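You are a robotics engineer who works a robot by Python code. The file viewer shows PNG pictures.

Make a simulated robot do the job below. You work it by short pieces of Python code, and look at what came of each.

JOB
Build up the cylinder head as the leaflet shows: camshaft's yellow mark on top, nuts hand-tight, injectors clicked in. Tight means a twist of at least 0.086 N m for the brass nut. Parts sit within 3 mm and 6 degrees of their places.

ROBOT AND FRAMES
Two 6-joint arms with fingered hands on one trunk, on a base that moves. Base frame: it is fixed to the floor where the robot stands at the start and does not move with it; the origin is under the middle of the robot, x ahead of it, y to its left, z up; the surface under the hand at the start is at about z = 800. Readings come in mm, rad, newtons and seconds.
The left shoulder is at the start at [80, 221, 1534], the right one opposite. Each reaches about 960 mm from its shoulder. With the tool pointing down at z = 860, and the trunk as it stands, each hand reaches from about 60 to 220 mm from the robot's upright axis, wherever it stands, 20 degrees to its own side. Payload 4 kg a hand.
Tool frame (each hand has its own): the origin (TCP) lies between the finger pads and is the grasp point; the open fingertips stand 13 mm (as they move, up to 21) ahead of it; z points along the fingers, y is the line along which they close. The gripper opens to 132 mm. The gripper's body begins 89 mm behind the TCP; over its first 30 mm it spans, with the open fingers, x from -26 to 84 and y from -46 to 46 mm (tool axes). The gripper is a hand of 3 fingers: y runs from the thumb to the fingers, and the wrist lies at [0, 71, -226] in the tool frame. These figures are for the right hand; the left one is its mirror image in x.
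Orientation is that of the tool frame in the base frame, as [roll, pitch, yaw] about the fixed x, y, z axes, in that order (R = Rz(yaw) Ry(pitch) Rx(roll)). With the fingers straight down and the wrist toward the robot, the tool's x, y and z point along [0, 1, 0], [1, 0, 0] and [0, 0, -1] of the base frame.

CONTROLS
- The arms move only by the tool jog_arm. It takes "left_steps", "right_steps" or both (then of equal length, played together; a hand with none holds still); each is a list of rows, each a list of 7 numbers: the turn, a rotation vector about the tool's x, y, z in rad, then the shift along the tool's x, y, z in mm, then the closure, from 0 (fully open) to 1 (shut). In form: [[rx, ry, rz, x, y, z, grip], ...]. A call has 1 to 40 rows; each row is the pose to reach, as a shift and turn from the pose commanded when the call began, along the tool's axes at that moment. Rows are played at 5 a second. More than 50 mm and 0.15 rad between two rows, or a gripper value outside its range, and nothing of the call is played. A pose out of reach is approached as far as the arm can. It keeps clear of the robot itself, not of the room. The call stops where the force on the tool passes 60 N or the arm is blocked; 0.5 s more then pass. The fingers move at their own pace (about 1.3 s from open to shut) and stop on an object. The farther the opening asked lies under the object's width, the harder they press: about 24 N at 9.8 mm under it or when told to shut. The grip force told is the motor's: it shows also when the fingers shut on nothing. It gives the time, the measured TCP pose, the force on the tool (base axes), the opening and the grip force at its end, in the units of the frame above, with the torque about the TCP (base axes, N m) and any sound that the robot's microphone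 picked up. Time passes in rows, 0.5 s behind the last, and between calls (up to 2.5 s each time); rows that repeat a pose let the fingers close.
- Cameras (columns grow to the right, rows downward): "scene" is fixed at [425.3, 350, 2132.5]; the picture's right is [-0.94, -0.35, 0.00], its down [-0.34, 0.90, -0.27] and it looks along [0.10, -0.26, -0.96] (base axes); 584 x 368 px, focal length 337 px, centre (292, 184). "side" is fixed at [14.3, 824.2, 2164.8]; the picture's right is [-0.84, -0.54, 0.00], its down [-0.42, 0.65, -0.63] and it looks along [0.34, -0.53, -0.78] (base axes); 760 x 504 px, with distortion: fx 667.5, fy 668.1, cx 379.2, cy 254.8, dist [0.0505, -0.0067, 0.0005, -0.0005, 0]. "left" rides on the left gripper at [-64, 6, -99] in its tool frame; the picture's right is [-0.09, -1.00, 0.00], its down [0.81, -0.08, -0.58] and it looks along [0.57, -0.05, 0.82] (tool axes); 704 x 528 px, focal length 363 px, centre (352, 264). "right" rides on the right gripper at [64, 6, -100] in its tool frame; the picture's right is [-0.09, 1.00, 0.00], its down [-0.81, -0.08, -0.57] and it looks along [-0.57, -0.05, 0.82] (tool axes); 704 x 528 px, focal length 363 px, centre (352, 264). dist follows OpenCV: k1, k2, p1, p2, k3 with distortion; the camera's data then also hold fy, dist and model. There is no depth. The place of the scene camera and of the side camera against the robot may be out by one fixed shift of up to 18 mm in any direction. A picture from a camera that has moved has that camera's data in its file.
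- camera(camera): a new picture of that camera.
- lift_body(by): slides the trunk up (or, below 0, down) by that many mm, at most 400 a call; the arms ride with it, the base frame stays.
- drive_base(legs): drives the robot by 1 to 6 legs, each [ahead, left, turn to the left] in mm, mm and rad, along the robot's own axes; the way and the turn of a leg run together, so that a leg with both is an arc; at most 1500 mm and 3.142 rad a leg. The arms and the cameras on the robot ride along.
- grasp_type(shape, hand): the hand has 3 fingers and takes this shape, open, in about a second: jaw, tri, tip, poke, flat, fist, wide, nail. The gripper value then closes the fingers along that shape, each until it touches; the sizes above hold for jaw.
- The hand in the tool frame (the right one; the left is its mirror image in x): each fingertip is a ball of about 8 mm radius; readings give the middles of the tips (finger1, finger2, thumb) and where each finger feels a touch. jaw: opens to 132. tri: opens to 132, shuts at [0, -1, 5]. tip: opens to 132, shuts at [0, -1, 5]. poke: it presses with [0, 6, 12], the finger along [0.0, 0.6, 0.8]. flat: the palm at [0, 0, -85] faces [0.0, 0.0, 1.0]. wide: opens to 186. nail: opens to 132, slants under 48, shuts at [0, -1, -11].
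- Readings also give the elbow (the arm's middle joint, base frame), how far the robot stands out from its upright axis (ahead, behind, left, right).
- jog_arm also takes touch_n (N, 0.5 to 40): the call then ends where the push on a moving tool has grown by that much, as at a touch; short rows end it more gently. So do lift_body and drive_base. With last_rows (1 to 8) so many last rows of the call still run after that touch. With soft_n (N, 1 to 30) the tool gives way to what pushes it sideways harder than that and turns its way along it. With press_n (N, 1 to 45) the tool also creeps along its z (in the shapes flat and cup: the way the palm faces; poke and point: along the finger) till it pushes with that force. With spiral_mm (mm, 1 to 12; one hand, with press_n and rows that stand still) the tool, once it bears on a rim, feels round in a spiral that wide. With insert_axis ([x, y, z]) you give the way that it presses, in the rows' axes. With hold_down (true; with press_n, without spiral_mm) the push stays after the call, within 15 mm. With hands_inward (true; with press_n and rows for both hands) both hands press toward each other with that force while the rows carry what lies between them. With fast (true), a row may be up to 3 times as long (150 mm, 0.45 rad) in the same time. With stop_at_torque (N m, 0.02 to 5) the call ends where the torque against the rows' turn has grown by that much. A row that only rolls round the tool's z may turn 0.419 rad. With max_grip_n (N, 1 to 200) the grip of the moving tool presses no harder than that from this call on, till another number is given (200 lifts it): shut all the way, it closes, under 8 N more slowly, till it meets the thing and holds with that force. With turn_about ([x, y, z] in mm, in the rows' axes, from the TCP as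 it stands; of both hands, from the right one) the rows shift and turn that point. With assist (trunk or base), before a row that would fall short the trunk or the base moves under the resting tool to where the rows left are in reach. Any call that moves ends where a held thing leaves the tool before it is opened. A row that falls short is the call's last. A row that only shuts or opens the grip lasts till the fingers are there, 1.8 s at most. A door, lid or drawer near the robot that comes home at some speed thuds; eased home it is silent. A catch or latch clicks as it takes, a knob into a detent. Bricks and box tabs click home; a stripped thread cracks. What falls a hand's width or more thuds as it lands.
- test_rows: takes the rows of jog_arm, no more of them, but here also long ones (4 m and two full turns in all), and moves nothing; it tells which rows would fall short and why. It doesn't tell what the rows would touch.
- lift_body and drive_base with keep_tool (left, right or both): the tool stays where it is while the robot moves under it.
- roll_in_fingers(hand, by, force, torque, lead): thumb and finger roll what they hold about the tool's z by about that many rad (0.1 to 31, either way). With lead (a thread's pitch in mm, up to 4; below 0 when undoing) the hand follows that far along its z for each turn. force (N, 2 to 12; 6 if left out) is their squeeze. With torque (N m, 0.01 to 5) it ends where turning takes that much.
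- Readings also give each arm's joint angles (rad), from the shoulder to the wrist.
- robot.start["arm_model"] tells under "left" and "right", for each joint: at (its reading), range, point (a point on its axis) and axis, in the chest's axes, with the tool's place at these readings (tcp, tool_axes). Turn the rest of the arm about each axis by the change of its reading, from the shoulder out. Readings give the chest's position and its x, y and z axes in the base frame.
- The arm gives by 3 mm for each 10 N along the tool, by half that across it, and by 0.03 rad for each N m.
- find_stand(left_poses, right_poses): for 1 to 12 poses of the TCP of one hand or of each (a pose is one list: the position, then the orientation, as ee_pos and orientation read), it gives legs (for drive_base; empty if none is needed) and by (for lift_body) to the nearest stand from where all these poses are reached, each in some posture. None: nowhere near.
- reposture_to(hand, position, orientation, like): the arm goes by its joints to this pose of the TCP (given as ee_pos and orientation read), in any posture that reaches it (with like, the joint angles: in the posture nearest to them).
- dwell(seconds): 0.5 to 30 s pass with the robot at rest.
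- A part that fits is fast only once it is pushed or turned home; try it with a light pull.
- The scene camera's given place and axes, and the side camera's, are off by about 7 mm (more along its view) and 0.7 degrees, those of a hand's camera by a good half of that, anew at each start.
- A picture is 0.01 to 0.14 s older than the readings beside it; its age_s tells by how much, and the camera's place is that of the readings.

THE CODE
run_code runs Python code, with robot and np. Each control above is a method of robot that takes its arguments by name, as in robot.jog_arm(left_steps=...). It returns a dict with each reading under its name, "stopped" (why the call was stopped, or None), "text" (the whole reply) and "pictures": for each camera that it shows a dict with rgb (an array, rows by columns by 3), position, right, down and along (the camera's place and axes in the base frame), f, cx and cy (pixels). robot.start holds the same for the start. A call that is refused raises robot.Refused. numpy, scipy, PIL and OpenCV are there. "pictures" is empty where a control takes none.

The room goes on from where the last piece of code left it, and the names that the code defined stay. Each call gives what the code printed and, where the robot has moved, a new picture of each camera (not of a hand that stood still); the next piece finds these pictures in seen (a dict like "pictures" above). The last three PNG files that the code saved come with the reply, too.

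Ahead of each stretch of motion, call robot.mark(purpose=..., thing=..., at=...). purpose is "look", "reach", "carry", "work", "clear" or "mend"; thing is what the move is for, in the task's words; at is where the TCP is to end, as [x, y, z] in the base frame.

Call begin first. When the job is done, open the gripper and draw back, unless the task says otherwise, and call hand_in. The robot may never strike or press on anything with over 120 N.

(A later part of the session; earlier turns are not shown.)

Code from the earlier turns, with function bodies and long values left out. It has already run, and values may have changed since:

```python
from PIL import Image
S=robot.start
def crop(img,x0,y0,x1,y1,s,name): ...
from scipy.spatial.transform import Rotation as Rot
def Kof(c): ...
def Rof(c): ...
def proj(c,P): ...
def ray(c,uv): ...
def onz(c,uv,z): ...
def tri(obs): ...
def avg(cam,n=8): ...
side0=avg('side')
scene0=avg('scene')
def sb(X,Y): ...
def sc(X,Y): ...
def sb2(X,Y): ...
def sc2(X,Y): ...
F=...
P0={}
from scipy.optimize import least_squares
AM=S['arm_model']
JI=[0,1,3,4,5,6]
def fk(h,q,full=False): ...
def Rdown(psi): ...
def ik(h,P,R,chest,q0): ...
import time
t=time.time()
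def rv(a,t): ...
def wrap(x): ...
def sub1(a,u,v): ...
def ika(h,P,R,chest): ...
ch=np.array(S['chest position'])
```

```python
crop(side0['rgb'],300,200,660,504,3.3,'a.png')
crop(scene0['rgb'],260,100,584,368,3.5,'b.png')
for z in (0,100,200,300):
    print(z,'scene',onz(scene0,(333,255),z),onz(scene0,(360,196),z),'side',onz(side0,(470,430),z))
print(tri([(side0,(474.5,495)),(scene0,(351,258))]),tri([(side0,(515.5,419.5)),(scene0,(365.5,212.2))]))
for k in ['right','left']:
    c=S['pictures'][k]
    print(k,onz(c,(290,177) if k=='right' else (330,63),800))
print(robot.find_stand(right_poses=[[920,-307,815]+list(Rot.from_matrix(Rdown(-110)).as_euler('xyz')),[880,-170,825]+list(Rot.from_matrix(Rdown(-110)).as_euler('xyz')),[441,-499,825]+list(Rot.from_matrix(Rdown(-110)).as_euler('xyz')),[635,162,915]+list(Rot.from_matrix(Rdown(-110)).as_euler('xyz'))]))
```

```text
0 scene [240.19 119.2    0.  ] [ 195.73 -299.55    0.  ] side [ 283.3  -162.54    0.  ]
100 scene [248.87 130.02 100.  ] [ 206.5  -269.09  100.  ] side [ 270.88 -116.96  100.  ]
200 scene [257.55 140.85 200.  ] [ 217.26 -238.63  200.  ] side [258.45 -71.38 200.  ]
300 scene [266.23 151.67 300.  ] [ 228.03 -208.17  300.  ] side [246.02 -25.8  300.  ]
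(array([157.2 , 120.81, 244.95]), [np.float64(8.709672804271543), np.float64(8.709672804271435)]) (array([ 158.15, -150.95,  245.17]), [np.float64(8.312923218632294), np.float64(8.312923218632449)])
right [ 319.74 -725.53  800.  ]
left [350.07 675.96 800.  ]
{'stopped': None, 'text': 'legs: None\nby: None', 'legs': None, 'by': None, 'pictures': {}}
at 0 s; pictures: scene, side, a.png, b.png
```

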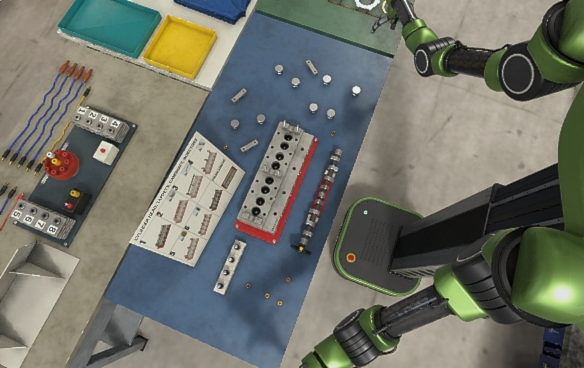

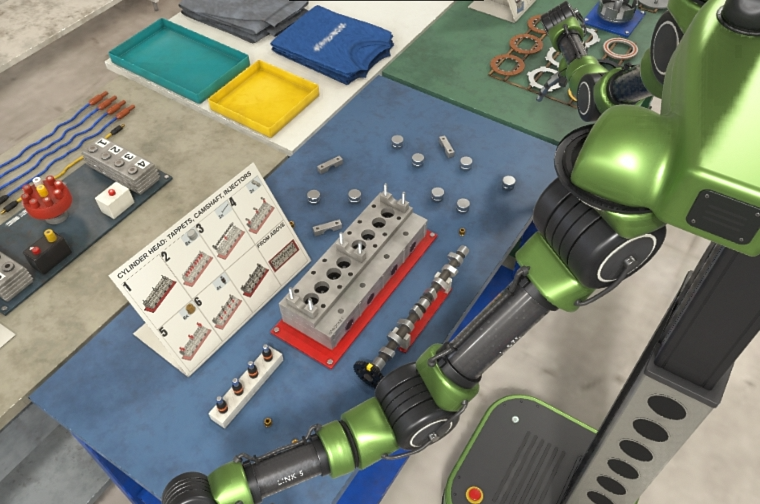

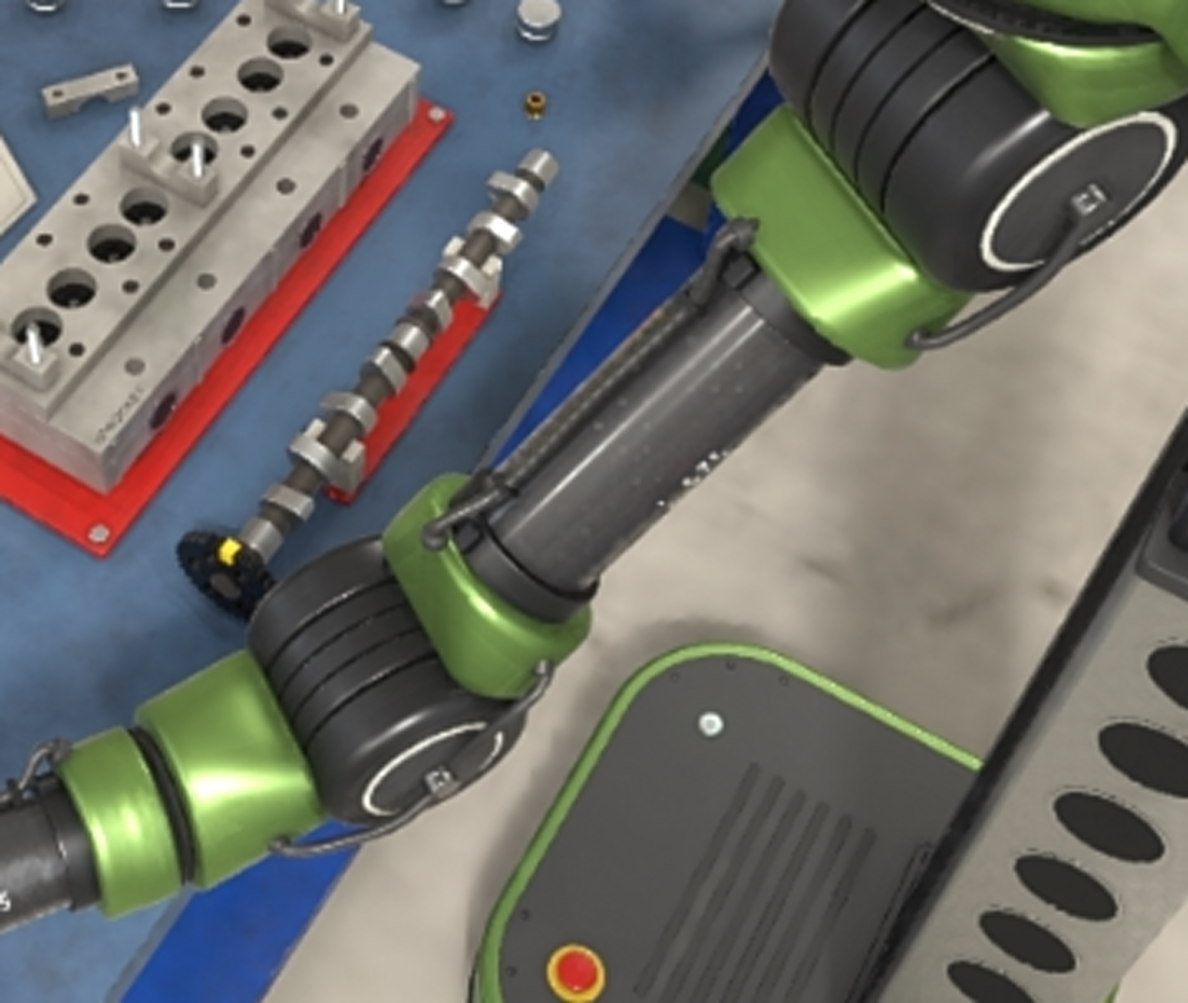

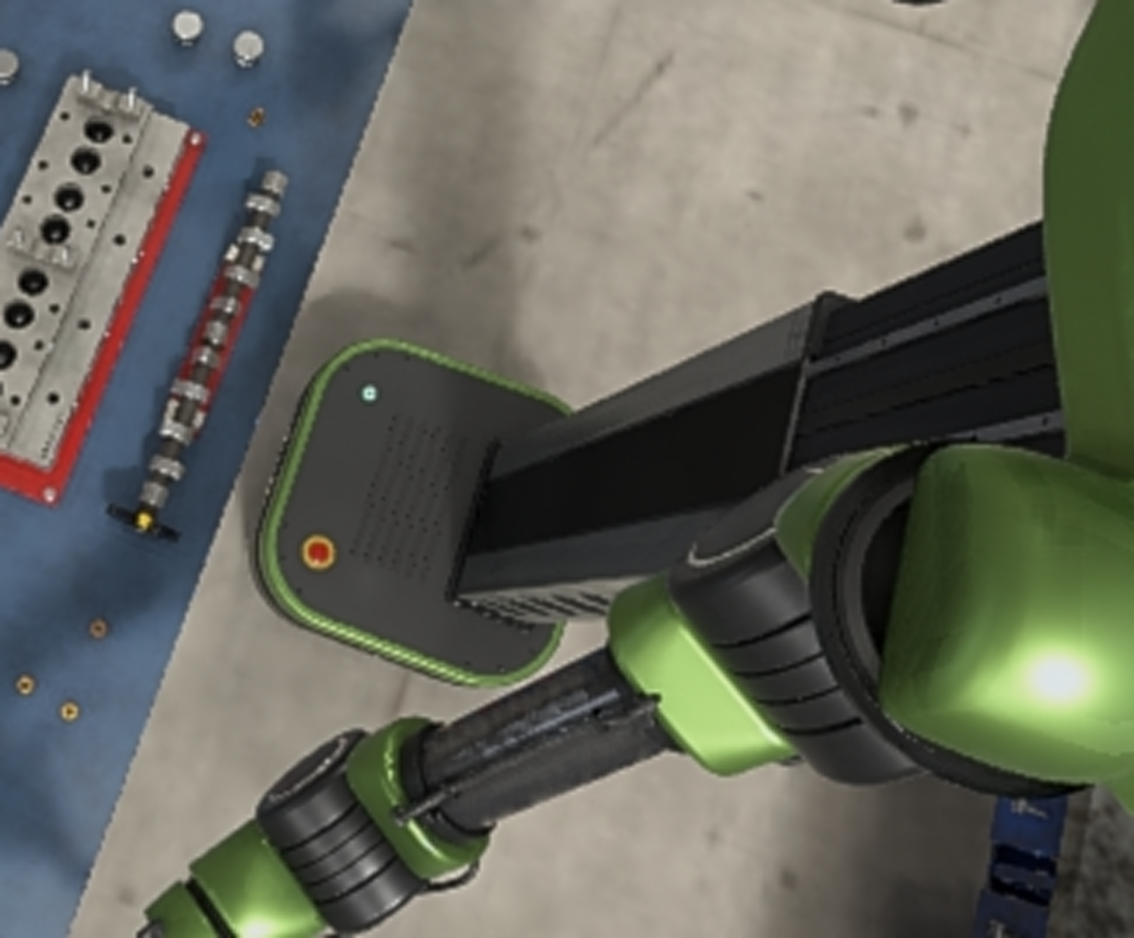

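```python
def onx(c,uv,x):
    r=ray(c,uv); p=np.array(c['position'],float); return p+r*(x-p[0])/r[0]
for X,Y in [(355,855),(265,1000),(700,225),(655,215)]:
    print([onx(side0,(300+X/3.3,200+Y/3.3),x) for x in (350,380,400)])
print('table edge',[onz(side0,(300+X/3.3,200+Y/3.3),800) for X,Y in [(110,1000),(490,455),(760,60)]])
def reachmap(h,pts,bases,psis):
  for b in bases:
    print('chest',b)
    for nm,P in pts.items():
        out=[]
        for psi in psis:
            s=ika(h,np.array(P),Rdown(psi),np.array(b))
            out.append(f"{psi}:{'  X   ' if not s else '%.2fj%d'%(s[0][1],s[0][2])}")
        print('%5s'%nm,' '.join(out))
pts=dict(tA=[799,-483,825],tD=[441,-499,825],tF=[509,-358,825],tH=[880,-170,825],cap2=[920,-307,815],nutL=[878,-63,810],b1=[627,-155,915],b1up=[627,-155,1000],b8=[635,162,915],b8up=[635,162,1000])
reachmap('right',pts,[[50,-100,1350],[50,-100,1250],[50,-100,1150]],range(-60,-301,-20))
```

```text
[array([350.  , 158.84, 325.3 ]), array([380.  ,  99.38, 160.91]), array([400.  ,  59.74,  51.32])]
[array([350.  , 300.75, 318.33]), array([380.  , 253.97, 153.32]), array([400.  , 222.78,  43.31])]
[array([ 350.  , -431.58,  566.15]), array([ 380.  , -543.8 ,  423.29]), array([ 400.  , -618.62,  328.05])]
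[array([ 350.  , -288.18,  735.12]), array([ 380.  , -387.59,  607.35]), array([ 400.  , -453.86,  522.17])]
table edge [array([341.69, 488.53, 800.  ]), array([335.81,  24.86, 800.  ]), array([ 335.33, -431.81,  800.  ])]
chest [50, -100, 1350]
   tA -60:  X    -80:  X    -100:  X    -120:  X    -140:0.37j3 -160:0.65j3 -180:0.21j6 -200:0.03j6 -220:0.52j6 -240:0.51j3 -260:  X    -280:  X    -300:  X   
   tD -60:  X    -80:  X    -100:  X    -120:0.06j5 -140:0.28j5 -160:0.49j5 -180:0.47j3 -200:0.07j6 -220:0.09j6 -240:0.47j3 -260:0.49j5 -280:0.27j5 -300:0.06j5
   tF -60:  X    -80:  X    -100:0.12j5 -120:0.33j5 -140:0.54j5 -160:0.39j6 -180:  X    -200:0.17j6 -220:0.54j3 -240:0.45j5 -260:0.24j5 -280:0.03j5 -300:  X   
   tH -60:  X    -80:  X    -100:  X    -120:  X    -140:  X    -160:  X    -180:  X    -200:  X    -220:  X    -240:  X    -260:  X    -280:  X    -300:  X   
 cap2 -60:  X    -80:  X    -100:  X    -120:  X    -140:  X    -160:  X    -180:  X    -200:  X    -220:  X    -240:  X    -260:  X    -280:  X    -300:  X   
 nutL -60:  X    -80:  X    -100:  X    -120:  X    -140:  X    -160:  X    -180:  X    -200:  X    -220:  X    -240:  X    -260:  X    -280:  X    -300:  X   
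   b1 -60:  X    -80:0.11j5 -100:0.29j5 -120:0.45j5 -140:0.24j6 -160:  X    -180:0.18j6 -200:0.47j5 -220:0.32j5 -240:0.14j5 -260:  X    -280:  X    -300:  X   
 b1up -60:  X    -80:  X    -100:0.12j5 -120:0.26j5 -140:0.18j6 -160:  X    -180:0.13j6 -200:0.27j5 -220:0.15j5 -240:  X    -260:  X    -280:  X    -300:  X   
   b8 -60:0.32j3 -80:0.69j5 -100:0.61j6 -120:0.21j6 -140:  X    -160:0.36j6 -180:0.75j6 -200:0.60j3 -220:  X    -240:  X    -260:  X    -280:  X    -300:  X   
 b8up -60:0.38j5 -80:0.51j5 -100:0.52j6 -120:0.16j6 -140:  X    -160:0.29j6 -180:0.59j5 -200:0.46j5 -220:0.34j5 -240:  X    -260:  X    -280:  X    -300:  X   
chest [50, -100, 1250]
   tA -60:  X    -80:  X    -100:  X    -120:0.52j5 -140:0.65j5 -160:0.53j6 -180:0.14j6 -200:  X    -220:0.40j6 -240:0.70j5 -260:0.56j5 -280:0.32j3 -300:  X   
   tD -60:  X    -80:  X    -100:  X    -120:  X    -140:0.05j5 -160:0.23j5 -180:0.26j3 -200:0.03j6 -220:0.04j6 -240:0.26j3 -260:0.23j5 -280:0.04j5 -300:  X   
   tF -60:  X    -80:  X    -100:  X    -120:0.10j5 -140:0.28j5 -160:0.28j6 -180:  X    -200:0.10j6 -220:0.33j3 -240:0.20j5 -260:0.02j5 -280:  X    -300:  X   
   tH -60:  X    -80:  X    -100:  X    -120:  X    -140:  X    -160:  X    -180:  X    -200:  X    -220:  X    -240:  X    -260:  X    -280:  X    -300:  X   
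 cap2 -60:  X    -80:  X    -100:  X    -120:  X    -140:  X    -160:  X    -180:  X    -200:  X    -220:  X    -240:  X    -260:  X    -280:  X    -300:  X   
 nutL -60:  X    -80:  X    -100:  X    -120:  X    -140:  X    -160:  X    -180:  X    -200:  X    -220:  X    -240:  X    -260:  X    -280:  X    -300:  X   
   b1 -60:  X    -80:  X    -100:0.09j5 -120:0.22j5 -140:0.17j6 -160:  X    -180:0.12j6 -200:0.24j5 -220:0.12j5 -240:  X    -260:  X    -280:  X    -300:  X   
 b1up -60:  X    -80:  X    -100:  X    -120:0.05j5 -140:0.11j6 -160:  X    -180:0.07j6 -200:0.06j5 -220:  X    -240:  X    -260:  X    -280:  X    -300:  X   
   b8 -60:0.35j5 -80:0.48j5 -100:0.51j6 -120:0.16j6 -140:  X    -160:0.28j6 -180:0.56j5 -200:0.43j5 -220:0.31j5 -240:  X    -260:  X    -280:  X    -300:  X   
 b8up -60:0.22j5 -80:0.35j5 -100:0.44j6 -120:0.12j6 -140:  X    -160:0.24j6 -180:0.42j5 -200:0.30j5 -220:0.18j5 -240:  X    -260:  X    -280:  X    -300:  X   
chest [50, -100, 1150]
   tA -60:  X    -80:  X    -100:0.19j5 -120:0.32j5 -140:0.45j5 -160:0.44j6 -180:0.10j6 -200:  X    -220:0.32j6 -240:0.50j5 -260:0.37j5 -280:0.23j5 -300:  X   
   tD -60:  X    -80:  X    -100:  X    -120:  X    -140:  X    -160:  X    -180:0.06j5 -200:  X    -220:  X    -240:0.06j5 -260:  X    -280:  X    -300:  X   
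   tF -60:  X    -80:  X    -100:  X    -120:  X    -140:0.01j5 -160:0.10j5 -180:  X    -200:0.04j6 -220:0.06j5 -240:  X    -260:  X    -280:  X    -300:  X   
   tH -60:  X    -80:  X    -100:  X    -120:  X    -140:0.45j3 -160:0.05j6 -180:0.11j6 -200:0.42j3 -220:  X    -240:  X    -260:  X    -280:  X    -300:  X   
 cap2 -60:  X    -80:  X    -100:  X    -120:  X    -140:  X    -160:  X    -180:  X    -200:  X    -220:  X    -240:  X    -260:  X    -280:  X    -300:  X   
 nutL -60:  X    -80:  X    -100:  X    -120:  X    -140:  X    -160:  X    -180:  X    -200:  X    -220:  X    -240:  X    -260:  X    -280:  X    -300:  X   
   b1 -60:  X    -80:  X    -100:  X    -120:0.02j5 -140:0.08j5 -160:  X    -180:0.06j6 -200:0.03j5 -220:  X    -240:  X    -260:  X    -280:  X    -300:  X   
 b1up -60:  X    -80:  X    -100:  X    -120:  X    -140:  X    -160:  X    -180:  X    -200:  X    -220:  X    -240:  X    -260:  X    -280:  X    -300:  X   
   b8 -60:0.21j5 -80:0.33j5 -100:0.43j5 -120:0.12j6 -140:  X    -160:0.23j6 -180:0.40j5 -200:0.28j5 -220:0.16j5 -240:  X    -260:  X    -280:  X    -300:  X   
 b8up -60:0.13j5 -80:0.24j5 -100:0.32j5 -120:0.09j6 -140:  X    -160:0.20j6 -180:0.29j5 -200:0.20j5 -220:0.09j5 -240:  X    -260:  X    -280:  X    -300:  X
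at 0 s; pictures: none, as the robot has not moved
```

```python
for uv in [(333,250),(337,255),(365,289),(385,203),(421,272),(398,296),(340,280),(348,207),(360,197)]: print(uv,onz(scene0,uv,245))
# fast planar estimate
L1=np.linalg.norm(np.array(AM['right']['point'][3])-AM['right']['point'][1]);L2=np.linalg.norm(np.array(AM['right']['point'][5])-AM['right']['point'][3]);print(L1,L2)
def okz(h,sx,sy,P,psi,zs,hov,mg=0.1):
    out=[]
    sg=-1 if h=='right' else 1
    for cz in zs:
        ok=True
        for dz in (0,hov):
            s=ika(h,np.array(P)+[0,0,dz],Rdown(psi),np.array([sx-76.7,sy-sg*220.8,cz]))
            s=[x for x in s if x[0][5]<0 and x[1]>mg and x[0][3]>0.3]
            if not s: ok=False;break
        if ok: out.append(cz)
    return (min(out),max(out)) if out else None
zs=range(1150,1590,40)
acts=[('tA',[799,-483,825],120,80),('tD',[441,-499,825],95,80),('tF',[509,-358,825],130,100),('tH',[880,-170,825],150,130),('tG',[785,-234,825],150,130),
('b1',[627,-155,920],181,70),('b8',[635,162,920],181,70),('camP',[427,25,845],181,150),('cap1',[662,-540,812],54,80),('cap2',[920,-307,812],158,100),('cap3',[783,-100,812],145,170),
('p1',[628,-189,940],91,60),('p2',[632,2,940],91,60),('p3',[636,196,940],91,60),('nutL',[878,-63,810],160,170)]
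for sx,sy in [(195,-300),(240,-300),(240,-250),(280,-300)]:
    print((sx,sy),{a[0]:okz('right',sx,sy,a[1],a[2],zs,a[3]) for a in acts})
```

```text
(333, 250) [270.08 120.08 245.  ]
(337, 255) [240.9  138.03 245.  ]
(365, 289) [ 44.47 254.87 245.  ]
(385, 203) [  75.71 -235.6   245.  ]
(421, 272) [-213.68   64.49  245.  ]
(398, 296) [-130.27  227.48  245.  ]
(340, 280) [184.09 257.69 245.  ]
(348, 207) [ 266.98 -139.15  245.  ]
(360, 197) [ 220.34 -219.26  245.  ]
376.91562716342764 344.08391418373515
(195, -300) {'tA': (1150, 1470), 'tD': (1310, 1550), 'tF': (1310, 1550), 'tH': (1150, 1350), 'tG': (1150, 1510), 'b1': (1350, 1550), 'b8': (1150, 1550), 'camP': (1390, 1550), 'cap1': (1430, 1510), 'cap2': (1150, 1310), 'cap3': (1190, 1430), 'p1': None, 'p2': None, 'p3': None, 'nutL': (1150, 1270)}
(240, -300) {'tA': (1150, 1510), 'tD': (1350, 1550), 'tF': (1390, 1550), 'tH': (1150, 1430), 'tG': (1230, 1550), 'b1': (1350, 1550), 'b8': (1230, 1550), 'camP': (1430, 1550), 'cap1': (1430, 1550), 'cap2': (1150, 1390), 'cap3': (1270, 1510), 'p1': None, 'p2': None, 'p3': None, 'nutL': (1150, 1350)}
(240, -250) {'tA': (1150, 1510), 'tD': (1310, 1550), 'tF': (1390, 1550), 'tH': (1150, 1430), 'tG': (1230, 1550), 'b1': (1470, 1550), 'b8': (1270, 1550), 'camP': (1430, 1550), 'cap1': (1390, 1510), 'cap2': (1150, 1390), 'cap3': (1270, 1510), 'p1': None, 'p2': None, 'p3': None, 'nutL': (1150, 1390)}
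(280, -300) {'tA': (1190, 1550), 'tD': (1390, 1550), 'tF': (1430, 1550), 'tH': (1150, 1470), 'tG': (1270, 1550), 'b1': (1350, 1550), 'b8': (1270, 1550), 'camP': (1430, 1550), 'cap1': (1430, 1550), 'cap2': (1150, 1470), 'cap3': (1310, 1510), 'p1': None, 'p2': None, 'p3': None, 'nutL': (1150, 1430)}
at 0 s; pictures: none, as the robot has not moved
```

```python
def best(h,sx,sy,P,psi,hov,zs=range(1180,1590,50),tilt=0):
    sg=-1 if h=='right' else 1;b=(-1,None)
    R=Rdown(psi)@rv([0,1,0],np.radians(tilt))
    for cz in zs:
        mm=9
        for dz in (0,hov):
            s=[x for x in ika(h,np.array(P)+[0,0,dz],R,np.array([sx-76.7,sy-sg*220.8,cz])) if x[0][5]<0 and x[0][3]>0.25]
            if not s: mm=-1;break
            q=s[0][0]; mm=min(mm,2.007+q[5],3.0-abs(q[6]))
        if mm>b[0]: b=(round(float(mm),2),cz)
    return b
for sx in (80,140,200):
  for sy in (-300,-200,-100,0,100,220):
    print((sx,sy),[ (n,best('right',sx,sy,P,psi,hv)) for n,P,psi,hv in [('p1',[628,-189,935],91,55),('p2',[632,2,935],91,55),('p3',[636,196,935],91,55),('cap1',[662,-540,812],54,80),('cap2',[920,-307,812],158,60),('cap3',[783,-100,812],145,100),('nutL',[878,-63,810],130,100)]])
```

```text
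(80, -300) [('p1', (0.33, 1580)), ('p2', (0.03, 1430)), ('p3', (-1, None)), ('cap1', (0.11, 1330)), ('cap2', (-1, None)), ('cap3', (0.59, 1230)), ('nutL', (-1, None))]
(80, -200) [('p1', (0.39, 1580)), ('p2', (0.2, 1530)), ('p3', (-1, None)), ('cap1', (0.13, 1230)), ('cap2', (-1, None)), ('cap3', (0.65, 1280)), ('nutL', (-1, None))]
(80, -100) [('p1', (0.49, 1580)), ('p2', (0.34, 1580)), ('p3', (0.04, 1430)), ('cap1', (-1, None)), ('cap2', (-1, None)), ('cap3', (0.57, 1330)), ('nutL', (-1, None))]
(80, 0) [('p1', (0.63, 1580)), ('p2', (0.4, 1580)), ('p3', (0.21, 1530)), ('cap1', (-1, None)), ('cap2', (-1, None)), ('cap3', (0.42, 1330)), ('nutL', (-1, None))]
(80, 100) [('p1', (0.67, 1530)), ('p2', (0.51, 1580)), ('p3', (0.35, 1580)), ('cap1', (-1, None)), ('cap2', (-1, None)), ('cap3', (0.25, 1280)), ('nutL', (-1, None))]
(80, 220) [('p1', (0.79, 1480)), ('p2', (0.68, 1580)), ('p3', (0.44, 1580)), ('cap1', (-1, None)), ('cap2', (-1, None)), ('cap3', (0.07, 1180)), ('nutL', (-1, None))]
(140, -300) [('p1', (0.21, 1580)), ('p2', (0.1, 1530)), ('p3', (-1, None)), ('cap1', (0.22, 1430)), ('cap2', (-1, None)), ('cap3', (0.7, 1380)), ('nutL', (-1, None))]
(140, -200) [('p1', (0.3, 1580)), ('p2', (0.18, 1580)), ('p3', (-1, None)), ('cap1', (0.29, 1380)), ('cap2', (-1, None)), ('cap3', (0.8, 1430)), ('nutL', (-1, None))]
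(140, -100) [('p1', (0.42, 1580)), ('p2', (0.22, 1580)), ('p3', (0.1, 1530)), ('cap1', (0.22, 1230)), ('cap2', (-1, None)), ('cap3', (0.62, 1430)), ('nutL', (0.54, 1180))]
(140, 0) [('p1', (0.56, 1580)), ('p2', (0.31, 1580)), ('p3', (0.19, 1580)), ('cap1', (-1, None)), ('cap2', (-1, None)), ('cap3', (0.45, 1430)), ('nutL', (0.67, 1230))]
(140, 100) [('p1', (0.72, 1580)), ('p2', (0.44, 1580)), ('p3', (0.23, 1580)), ('cap1', (-1, None)), ('cap2', (-1, None)), ('cap3', (0.24, 1380)), ('nutL', (0.57, 1180))]
(140, 220) [('p1', (0.81, 1530)), ('p2', (0.61, 1580)), ('p3', (0.35, 1580)), ('cap1', (-1, None)), ('cap2', (-1, None)), ('cap3', (0.04, 1330)), ('nutL', (-1, None))]
(200, -300) [('p1', (0.12, 1580)), ('p2', (0.09, 1580)), ('p3', (-1, None)), ('cap1', (0.26, 1480)), ('cap2', (0.36, 1330)), ('cap3', (0.67, 1430)), ('nutL', (0.36, 1180))]
(200, -200) [('p1', (0.24, 1580)), ('p2', (0.07, 1580)), ('p3', (-1, None)), ('cap1', (0.32, 1430)), ('cap2', (0.15, 1280)), ('cap3', (0.83, 1480)), ('nutL', (0.48, 1280))]
(200, -100) [('p1', (0.38, 1580)), ('p2', (0.14, 1580)), ('p3', (0.09, 1580)), ('cap1', (0.41, 1380)), ('cap2', (-1, None)), ('cap3', (0.64, 1480)), ('nutL', (0.6, 1330))]
(200, 0) [('p1', (0.54, 1580)), ('p2', (0.25, 1580)), ('p3', (0.08, 1580)), ('cap1', (0.31, 1180)), ('cap2', (-1, None)), ('cap3', (0.45, 1480)), ('nutL', (0.78, 1380))]
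(200, 100) [('p1', (0.69, 1580)), ('p2', (0.4, 1580)), ('p3', (0.15, 1580)), ('cap1', (-1, None)), ('cap2', (-1, None)), ('cap3', (0.25, 1480)), ('nutL', (0.59, 1330))]
(200, 220) [('p1', (0.88, 1580)), ('p2', (0.58, 1580)), ('p3', (0.29, 1580)), ('cap1', (-1, None)), ('cap2', (-1, None)), ('cap3', (0.01, 1430)), ('nutL', (0.42, 1280))]
at 0 s; pictures: none, as the robot has not moved
```

```python
ST={'r':S}
LOG=[]
def upd(r):
    if 'right_ee_pos' in r: ST['r']=r
    return r
def pose(h,r=None):
    r=r or ST['r']
    return np.array(r[h+'_ee_pos'],float),Rot.from_euler('xyz',r[h+'_orientation']).as_matrix()
def psi_of(R): return np.degrees(np.arctan2(R[1,1],R[0,1]))
def show(h,r=None):
    r=r or ST['r'];P,R=pose(h,r)
    print(h,'t',r['clock'],'stop:',r['stopped'],'P',P,'psi %.2f'%psi_of(R),'z',np.round(R[:,2],4).tolist(),'F',r[h+'_ft_force'],'T',r[h+'_ft_torque'],'w',r[h+'_grip_width'],'gf',r[h+'_grip_force'])
    print('   tips',r[h+'_fingertips'],'q',r[h+'_joint angles'],'chest',r['chest position'],{k:v for k,v in r.items() if ('touch' in k or 'sound' in k or 'heard' in k)})
robot.mark(purpose='reach',thing='tappet',at=[719,-497,985])
r=upd(robot.drive_base(legs=[[-26.4,-156.7,0.61]]))
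print(r['text'])
```

```text
clock: 2.3
left_ee_pos: [-115.1, 610.5, 999.4]
left_orientation: [-3.14, 0.001, 2.184]
left_ft_force: [-1.0, -0.1, -0.4]
left_ft_torque: [0.02, 0.04, 0.03]
left_grip_width: 132.0
left_grip_force: 0.1
left_shape: jaw
left_fingertips: [[-12.2, 73.7, 4.8], [11.5, 74.4, 4.9], [0.1, -74.6, 4.3]]
left_joint angles: [0.991, 0.583, 0.0, 1.056, -0.628, -1.986, -1.148]
left_elbow: [-47.4, 305.9, 1240.6]
right_ee_pos: [722.1, -498.4, 986.4]
right_orientation: [-3.137, 0.003, 2.186]
right_ft_force: [0.1, 0.4, 0.3]
right_ft_torque: [0.0, -0.03, 0.01]
right_grip_width: 131.8
right_grip_force: 0.1
right_shape: jaw
right_fingertips: [[11.5, 74.1, 5.4], [-12.4, 73.6, 5.1], [-0.2, -75.2, 4.4]]
right_joint angles: [0.902, 0.607, 0.0, 0.972, -0.583, -1.988, -1.031]
right_elbow: [451.0, -363.9, 1246.7]
trunk travel left (down, up): [-786.0, 54.0]
robot x, y, heading: [23.9, -160.4, 0.612]
stands out: [513.0, 290.0, 762.0, 735.0]
chest position: [25.4, -155.1, 1534.2]
chest axes: [[0.8175, 0.5759, -0.0024], [-0.5759, 0.8175, -0.0011], [0.0013, 0.0023, 1.0]]
at 2 s; pictures: scene, right, left, side
```

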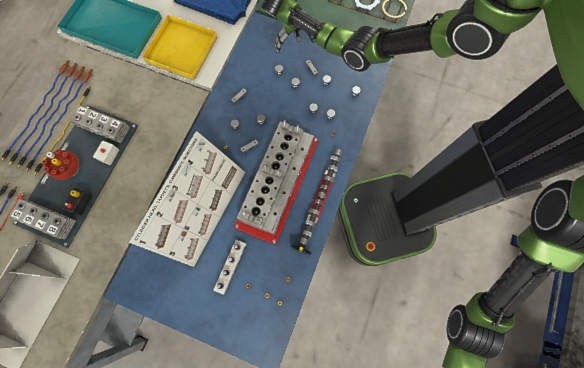

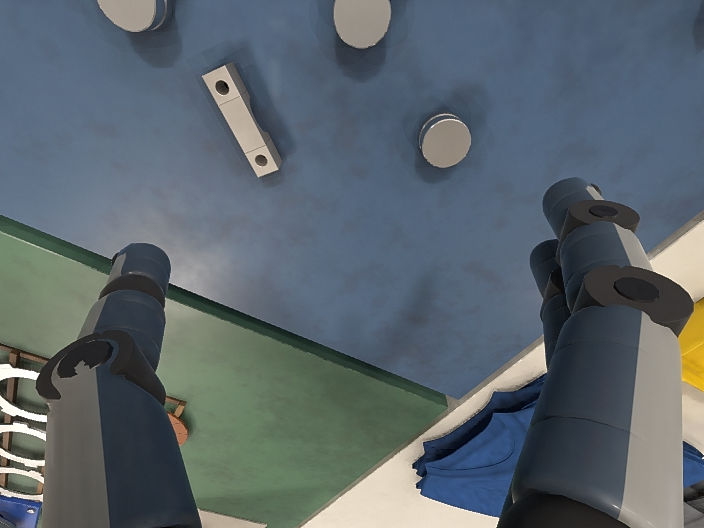

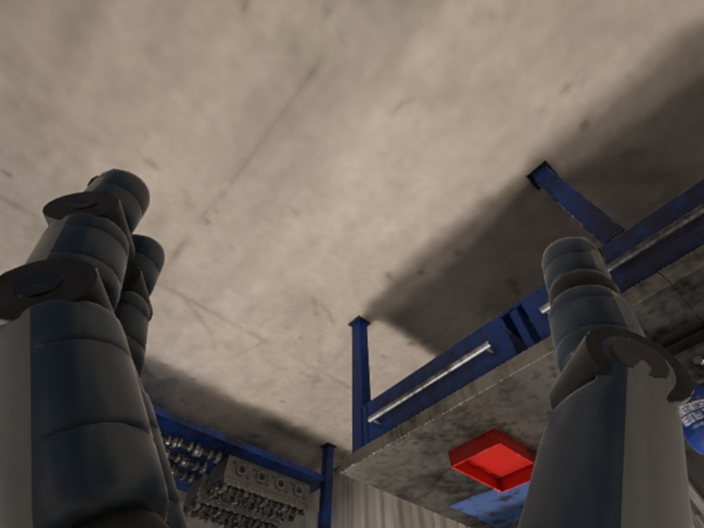

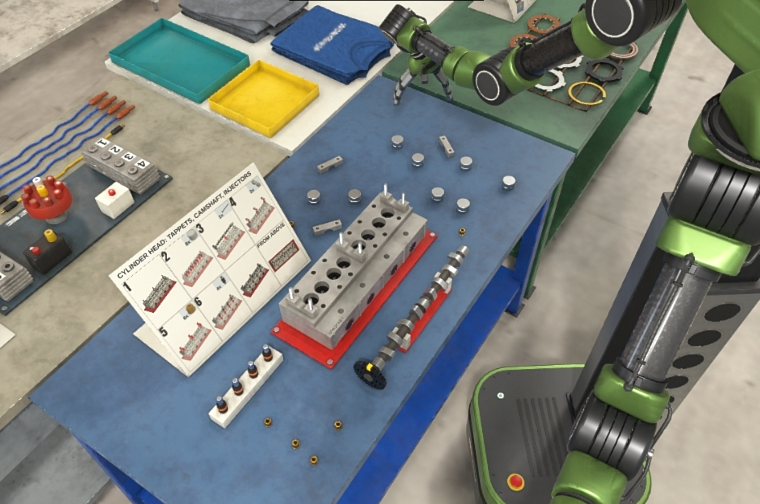

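```python
from scipy.spatial.transform import Slerp
from scipy.ndimage import gaussian_filter1d
VIEWS={}
def store(name,h,c=None,n=3):
    c=c or avg(h,n); c=dict(c); c['hand']=h; c['pose']=pose(h); c['tips']=np.array(ST['r'][h+'_fingertips']); VIEWS[name]=c; return c
store('r1','right')
side1=avg('side');scene1=avg('scene')
def chestT(r=None):
    r=r or ST['r']; return np.array(r['chest position']),Rot.from_matrix(np.array(r['chest axes']).T).as_matrix()
def ikw(h,P,R,dz=0,base=None):
    cp,cR=base or chestT(); cp=cp+[0,0,dz]
    return [s for s in ika(h,cR.T@(np.array(P)-cp),cR.T@R,np.zeros(3))]
def ikq(h,P,R,dz=0,base=None):
    s=[x for x in ikw(h,P,R,dz,base) if x[0][5]<0]
    if not s: return None
    q=s[0][0];cp,cR=base or chestT()
    el=cR@fk(h,q,True)[2][3]+cp+[0,0,dz]
    return q,s[0][1],s[0][2],el
print(ikq('right',*pose('right')))
def desc(h,P,psi,dz=0,base=None):
    s=ikq(h,P,Rdown(psi),dz,base)
    return 'X' if s is None else '%.2fj%d e%d'%(s[1],s[2],s[3][2])
for dz in (-60,-110,-150,-180):
    print(dz,1534+dz)
    for nm,P,psi,hv in [('tA',[799,-483,825],130,90),('tB',[705,-445,825],140,90),('tC',[580,-507,825],115,90),('tD',[441,-499,825],105,80),('tE',[589,-359,825],140,100),('tF',[509,-358,825],135,100),('tH',[880,-170,825],170,130),('tG',[785,-234,825],165,130),('b1',[627,-155,920],181,60),('b4',[631,-29,920],181,60),('b8',[635,162,920],181,60),('camP',[427,25,845],181,150)]:
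        print('   ',nm,desc('right',P,psi,dz),'|',desc('right',np.array(P)+[0,0,hv],psi,dz))
crop(VIEWS['r1']['rgb'],80,0,500,200,3,'a.png')
```

```text
(array([ 0.9 ,  0.61,  0.  ,  0.96, -0.59, -1.98, -1.02]), np.float64(0.023773933612019515), 5, array([ 451.92, -360.81, 1249.45]))
-60 1474
    tA 0.67j3 e1181 | 0.59j6 e1163
    tB 0.46j6 e1114 | 0.36j6 e1112
    tC 0.72j6 e1098 | 0.59j6 e1098
    tD 0.66j0 e1108 | 0.47j3 e1109
    tE 0.64j6 e1098 | 0.50j6 e1098
    tF 0.70j3 e1109 | 0.40j3 e1110
    tH X | 0.35j6 e1208
    tG 0.45j6 e1140 | 0.30j6 e1136
    b1 0.24j6 e1098 | 0.20j6 e1099
    b4 0.52j6 e1108 | 0.45j6 e1111
    b8 0.83j5 e1174 | 0.68j5 e1174
    camP 0.69j5 e1097 | 0.33j5 e1098
-110 1424
    tA 0.66j6 e1117 | 0.52j6 e1113
    tB 0.40j6 e1062 | 0.31j6 e1065
    tC 0.64j6 e1048 | 0.52j6 e1049
    tD 0.56j3 e1059 | 0.34j3 e1057
    tE 0.56j6 e1048 | 0.44j6 e1047
    tF 0.55j3 e1061 | 0.28j3 e1057
    tH 0.42j3 e1191 | 0.30j6 e1158
    tG 0.38j6 e1085 | 0.26j6 e1090
    b1 0.21j6 e1049 | 0.16j6 e1052
    b4 0.46j6 e1060 | 0.40j6 e1066
    b8 0.70j5 e1124 | 0.57j5 e1130
    camP 0.57j5 e1047 | 0.20j5 e1050
-150 1384
    tA 0.59j6 e1073 | 0.48j6 e1076
    tB 0.36j6 e1022 | 0.28j6 e1028
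    tC 0.59j6 e1008 | 0.47j6 e1010
    tD 0.44j3 e1019 | 0.24j3 e1015
    tE 0.51j6 e1008 | 0.37j3 e1007
    tF 0.43j3 e1020 | 0.19j3 e1014
    tH 0.41j6 e1126 | 0.27j6 e1122
    tG 0.33j6 e1044 | 0.23j6 e1056
    b1 0.18j6 e1011 | 0.14j6 e1016
    b4 0.42j6 e1024 | 0.36j6 e1032
    b8 0.61j5 e1087 | 0.48j5 e1097
    camP 0.47j5 e1007 | 0.10j5 e1014
-180 1354
    tA 0.55j6 e1042 | 0.45j6 e1050
    tB 0.33j6 e993 | 0.25j6 e1002
    tC 0.55j6 e978 | 0.42j5 e982
    tD 0.36j3 e988 | 0.18j3 e982
    tE 0.48j6 e977 | 0.32j3 e978
    tF 0.35j3 e989 | 0.12j3 e981
    tH 0.36j6 e1089 | 0.25j6 e1097
    tG 0.31j6 e1015 | 0.21j6 e1032
    b1 0.16j6 e983 | 0.12j6 e990
    b4 0.39j6 e997 | 0.32j5 e1008
    b8 0.55j5 e1061 | 0.42j5 e1075
    camP 0.40j5 e977 | 0.03j5 e988
at 2 s; pictures: a.png
```

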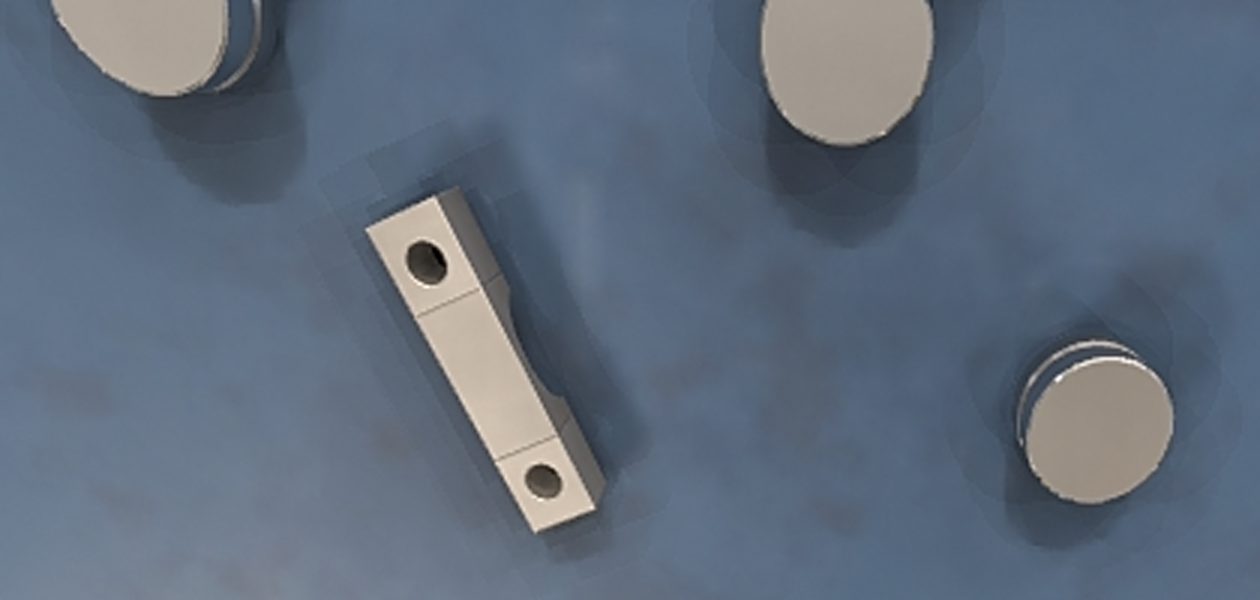

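```python
GRIP={'right':0.0,'left':0.0}
def gw(w): return float(np.clip(1-w/132.,0,1))
def plan(h,wps,v=46.,w=0.14,blend=0.5,start=None,ease=True,g0=None):
    """wps: list of (P,R,grip or None). returns absolute poses per row"""
    P,R=start or pose(h); g=GRIP[h] if g0 is None else g0
    Ps=[P];Rs=[R];Gs=[g];s=[0]
    for (p,r,gg) in wps:
        p=np.array(p,float); r=Rs[-1] if r is None else r
        c=max(np.linalg.norm(p-Ps[-1])/v,Rot.from_matrix(Rs[-1].T@r).magnitude()/w,1e-3)
        Ps.append(p);Rs.append(r);Gs.append(Gs[-1] if gg is None else gg);s.append(s[-1]+c)
    s=np.array(s);T=s[-1];u=np.linspace(0,T,400)
    Pd=np.column_stack([np.interp(u,s,np.array(Ps)[:,i]) for i in range(3)])
    Q=Slerp(s,Rot.from_matrix(np.array(Rs)))(u).as_quat()
    for i in range(1,len(Q)):
        if Q[i]@Q[i-1]<0: Q[i]*=-1
    if len(wps)>1 and blend>0:
        sg=blend/T*399
        def sm(A):
            n=len(A);E=np.vstack([2*A[0]-A[:0:-1],A,2*A[-1]-A[-2::-1]])
            return gaussian_filter1d(E,min(sg,80),axis=0)[n-1:2*n-1]
        Pd=sm(Pd);Q=sm(Q)
    # speed profile
    if ease and T>0.6:
        N=int(np.ceil(T+1.0)); sp=np.ones(N); sp[0]=0.6; sp[-1]=0.4
    else:
        N=max(1,int(np.ceil(T))); sp=np.ones(N)
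    t=np.cumsum(sp)/sp.sum()*T
    out=[]
    for x in t:
        p=np.array([np.interp(x,u,Pd[:,i]) for i in range(3)]);q=np.array([np.interp(x,u,Q[:,i]) for i in range(4)])
        out.append((p,Rot.from_quat(q).as_matrix(),float(np.interp(x,s,Gs))))
    return out
def torows(h,poses,start=None):
    P,R=start or pose(h)
    return [[*map(float,Rot.from_matrix(R.T@r).as_rotvec()),*map(float,R.T@(p-P)),float(np.clip(g,0,1))] for p,r,g in poses]
def check(h,poses,verbose=True):
    mg=[];el=[];prev=None;jump=0
    for p,r,g in poses:
        s=ikq(h,p,r)
        if s is None: mg.append((-1,-1));continue
        mg.append((s[1],s[2]));el.append(s[3][2])
        if prev is not None: jump=max(jump,np.abs(s[0]-prev).max())
        prev=s[0]
    m=min(mg)
    if verbose: print(len(poses),'rows; min margin %.2f j%d at row %d; elbow min %.0f; max joint step %.2f'%(m[0],m[1],mg.index(m),min(el) if el else -1,jump))
    return m[0]
def run(h,poses,start=None,quiet=False,**kw):
    rows=torows(h,poses,start)
    r=upd(robot.jog_arm(**{h+'_steps':rows},**kw)); GRIP[h]=rows[-1][6]
    if not quiet: show(h)
    return r
def go(h,wps,v=46.,w=0.14,blend=0.5,minm=0.0,ease=True,**kw):
    ps=plan(h,wps,v,w,blend,ease=ease)
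    if check(h,ps)<minm: raise Exception('out of reach')
    return run(h,ps,**kw)
c=VIEWS['r1']
for n,uv in dict(tA=(80+1100/3,430/3),tB=(80+847/3,45/3)).items(): print(n,onz(c,uv,826))
print(onz(c,(80+427/3,262/3),820),onz(c,(80+543/3,481/3),820))
ps=plan('right',[([700,-447,1035],Rdown(138),gw(62))])
check('right',ps)
print(robot.test_rows(right_steps=torows('right',ps))['text'])
```

```text
tA [ 787.8  -478.12  826.  ]
tB [ 696.78 -442.97  826.  ]
[ 635.66 -524.26  820.  ] [ 676.81 -558.34  820.  ]
14 rows; min margin 0.05 j5 at row 0; elbow min 1175; max joint step 0.14
every row is in reach
right fingertips at the last pose, as now bent (base frame): [[637.0, -408.0, 1030.0], [653.0, -390.0, 1030.0], [755.0, -499.0, 1031.0]]
at 2 s; pictures: scene, side
```

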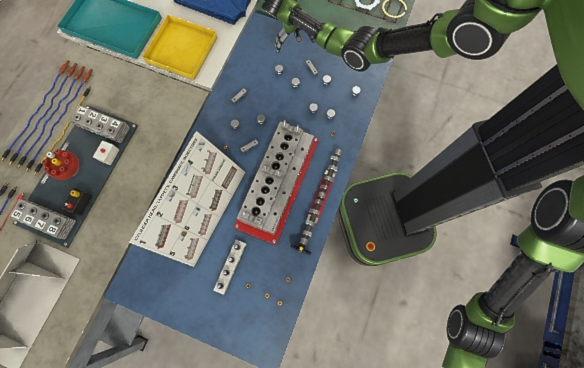

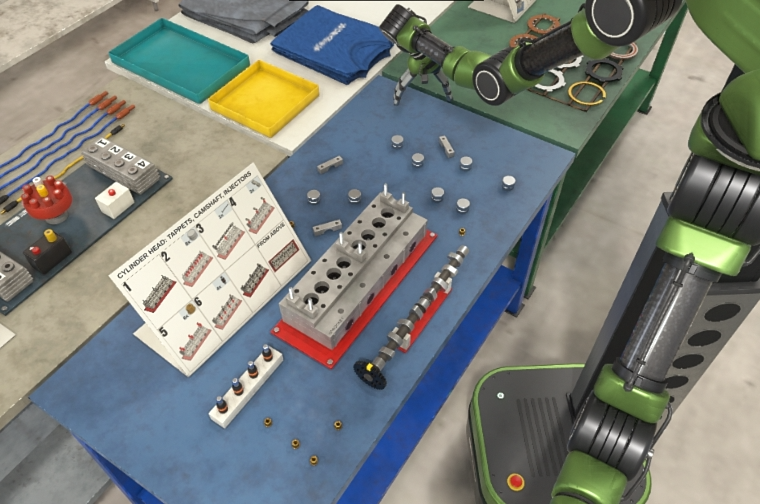

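```python
robot.mark(purpose='reach',thing='tappet',at=[697,-444,825])
r=go('right',[([697,-444,1000],Rdown(138),gw(62))])
store('r2','right');print(r['text'])
```

```text
14 rows; min margin 0.05 j5 at row 0; elbow min 1172; max joint step 0.14
right t 5.6 stop: None P [ 696.8 -445.9 1000.7] psi 137.82 z [0.0009, 0.0019, -1.0] F [-0.2, 0.7, 0.1] T [0.02, 0.02, -0.01] w 59.0 gf 0.1
   tips [[11.5, 37.0, 4.5], [-12.6, 37.6, 5.0], [0.5, -39.5, 4.6]] q [0.857, 0.171, 0.0, 1.674, -0.325, -1.225, -2.637] chest [24.7, -156.5, 1533.9] {}
clock: 5.6
left_ee_pos: [-115.4, 610.5, 999.3]
left_orientation: [-3.141, 0.0, 2.182]
left_ft_force: [0.5, 0.5, 0.2]
left_ft_torque: [0.0, 0.05, 0.01]
left_grip_width: 132.0
left_grip_force: 0.0
left_shape: jaw
left_fingertips: [[-12.2, 73.7, 4.8], [11.5, 74.4, 4.9], [0.1, -74.6, 4.3]]
left_joint angles: [0.991, 0.585, 0.0, 1.054, -0.628, -1.986, -1.148]
left_elbow: [-47.4, 305.9, 1240.6]
right_ee_pos: [696.8, -445.9, 1000.7]
right_orientation: [3.141, 0.002, -2.307]
right_ft_force: [-0.2, 0.7, 0.1]
right_ft_torque: [0.02, 0.02, -0.01]
right_grip_width: 59.0
right_grip_force: 0.1
right_shape: jaw
right_fingertips: [[11.5, 37.0, 4.5], [-12.6, 37.6, 5.0], [0.5, -39.5, 4.6]]
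right_joint angles: [0.857, 0.171, 0.0, 1.674, -0.325, -1.225, -2.637]
right_elbow: [313.1, -317.1, 1170.6]
right joints allow a turn about the tool's z of: [1.396, -0.175]
trunk travel left (down, up): [-786.0, 54.0]
robot x, y, heading: [24.0, -160.5, 0.611]
stands out: [466.0, 290.0, 761.0, 696.0]
chest position: [24.7, -156.5, 1533.9]
chest axes: [[0.8178, 0.5756, -0.0019], [-0.5756, 0.8178, -0.0005], [0.0012, 0.0015, 1.0]]
at 6 s; pictures: scene, right, side
```

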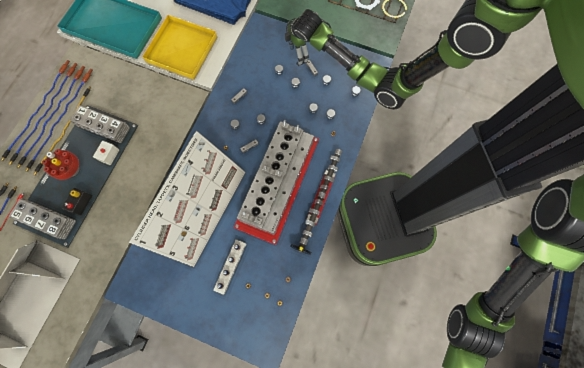

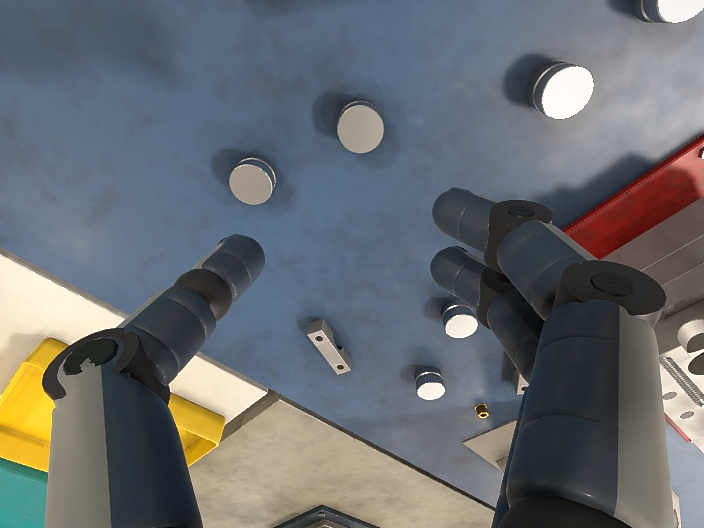

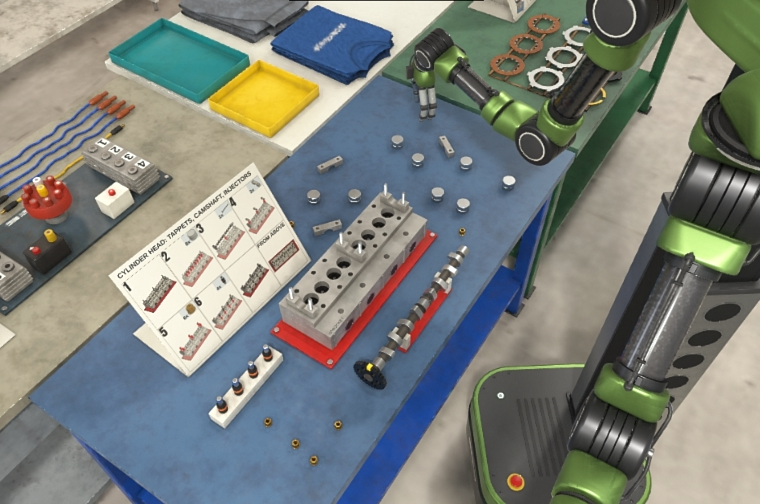

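```python
r=upd(robot.lift_body(by=-115));show('right')
c=store('r3','right');Image.fromarray(c['rgb']).save('a.png')
```

```text
right t 7.7 stop: None P [ 697.9 -444.5  887.2] psi 137.76 z [-0.0006, 0.0032, -1.0] F [-0.7, 0.6, 0.2] T [-0.04, -0.02, 0.01] w 61.5 gf 0.1
   tips [[11.8, 38.2, 5.3], [-11.9, 38.5, 4.3], [0.5, -40.1, 4.0]] q [0.857, 0.173, 0.0, 1.674, -0.326, -1.229, -2.637] chest [25.2, -157.2, 1419.1] {}
at 8 s; pictures: scene, right, left, side, a.png
```

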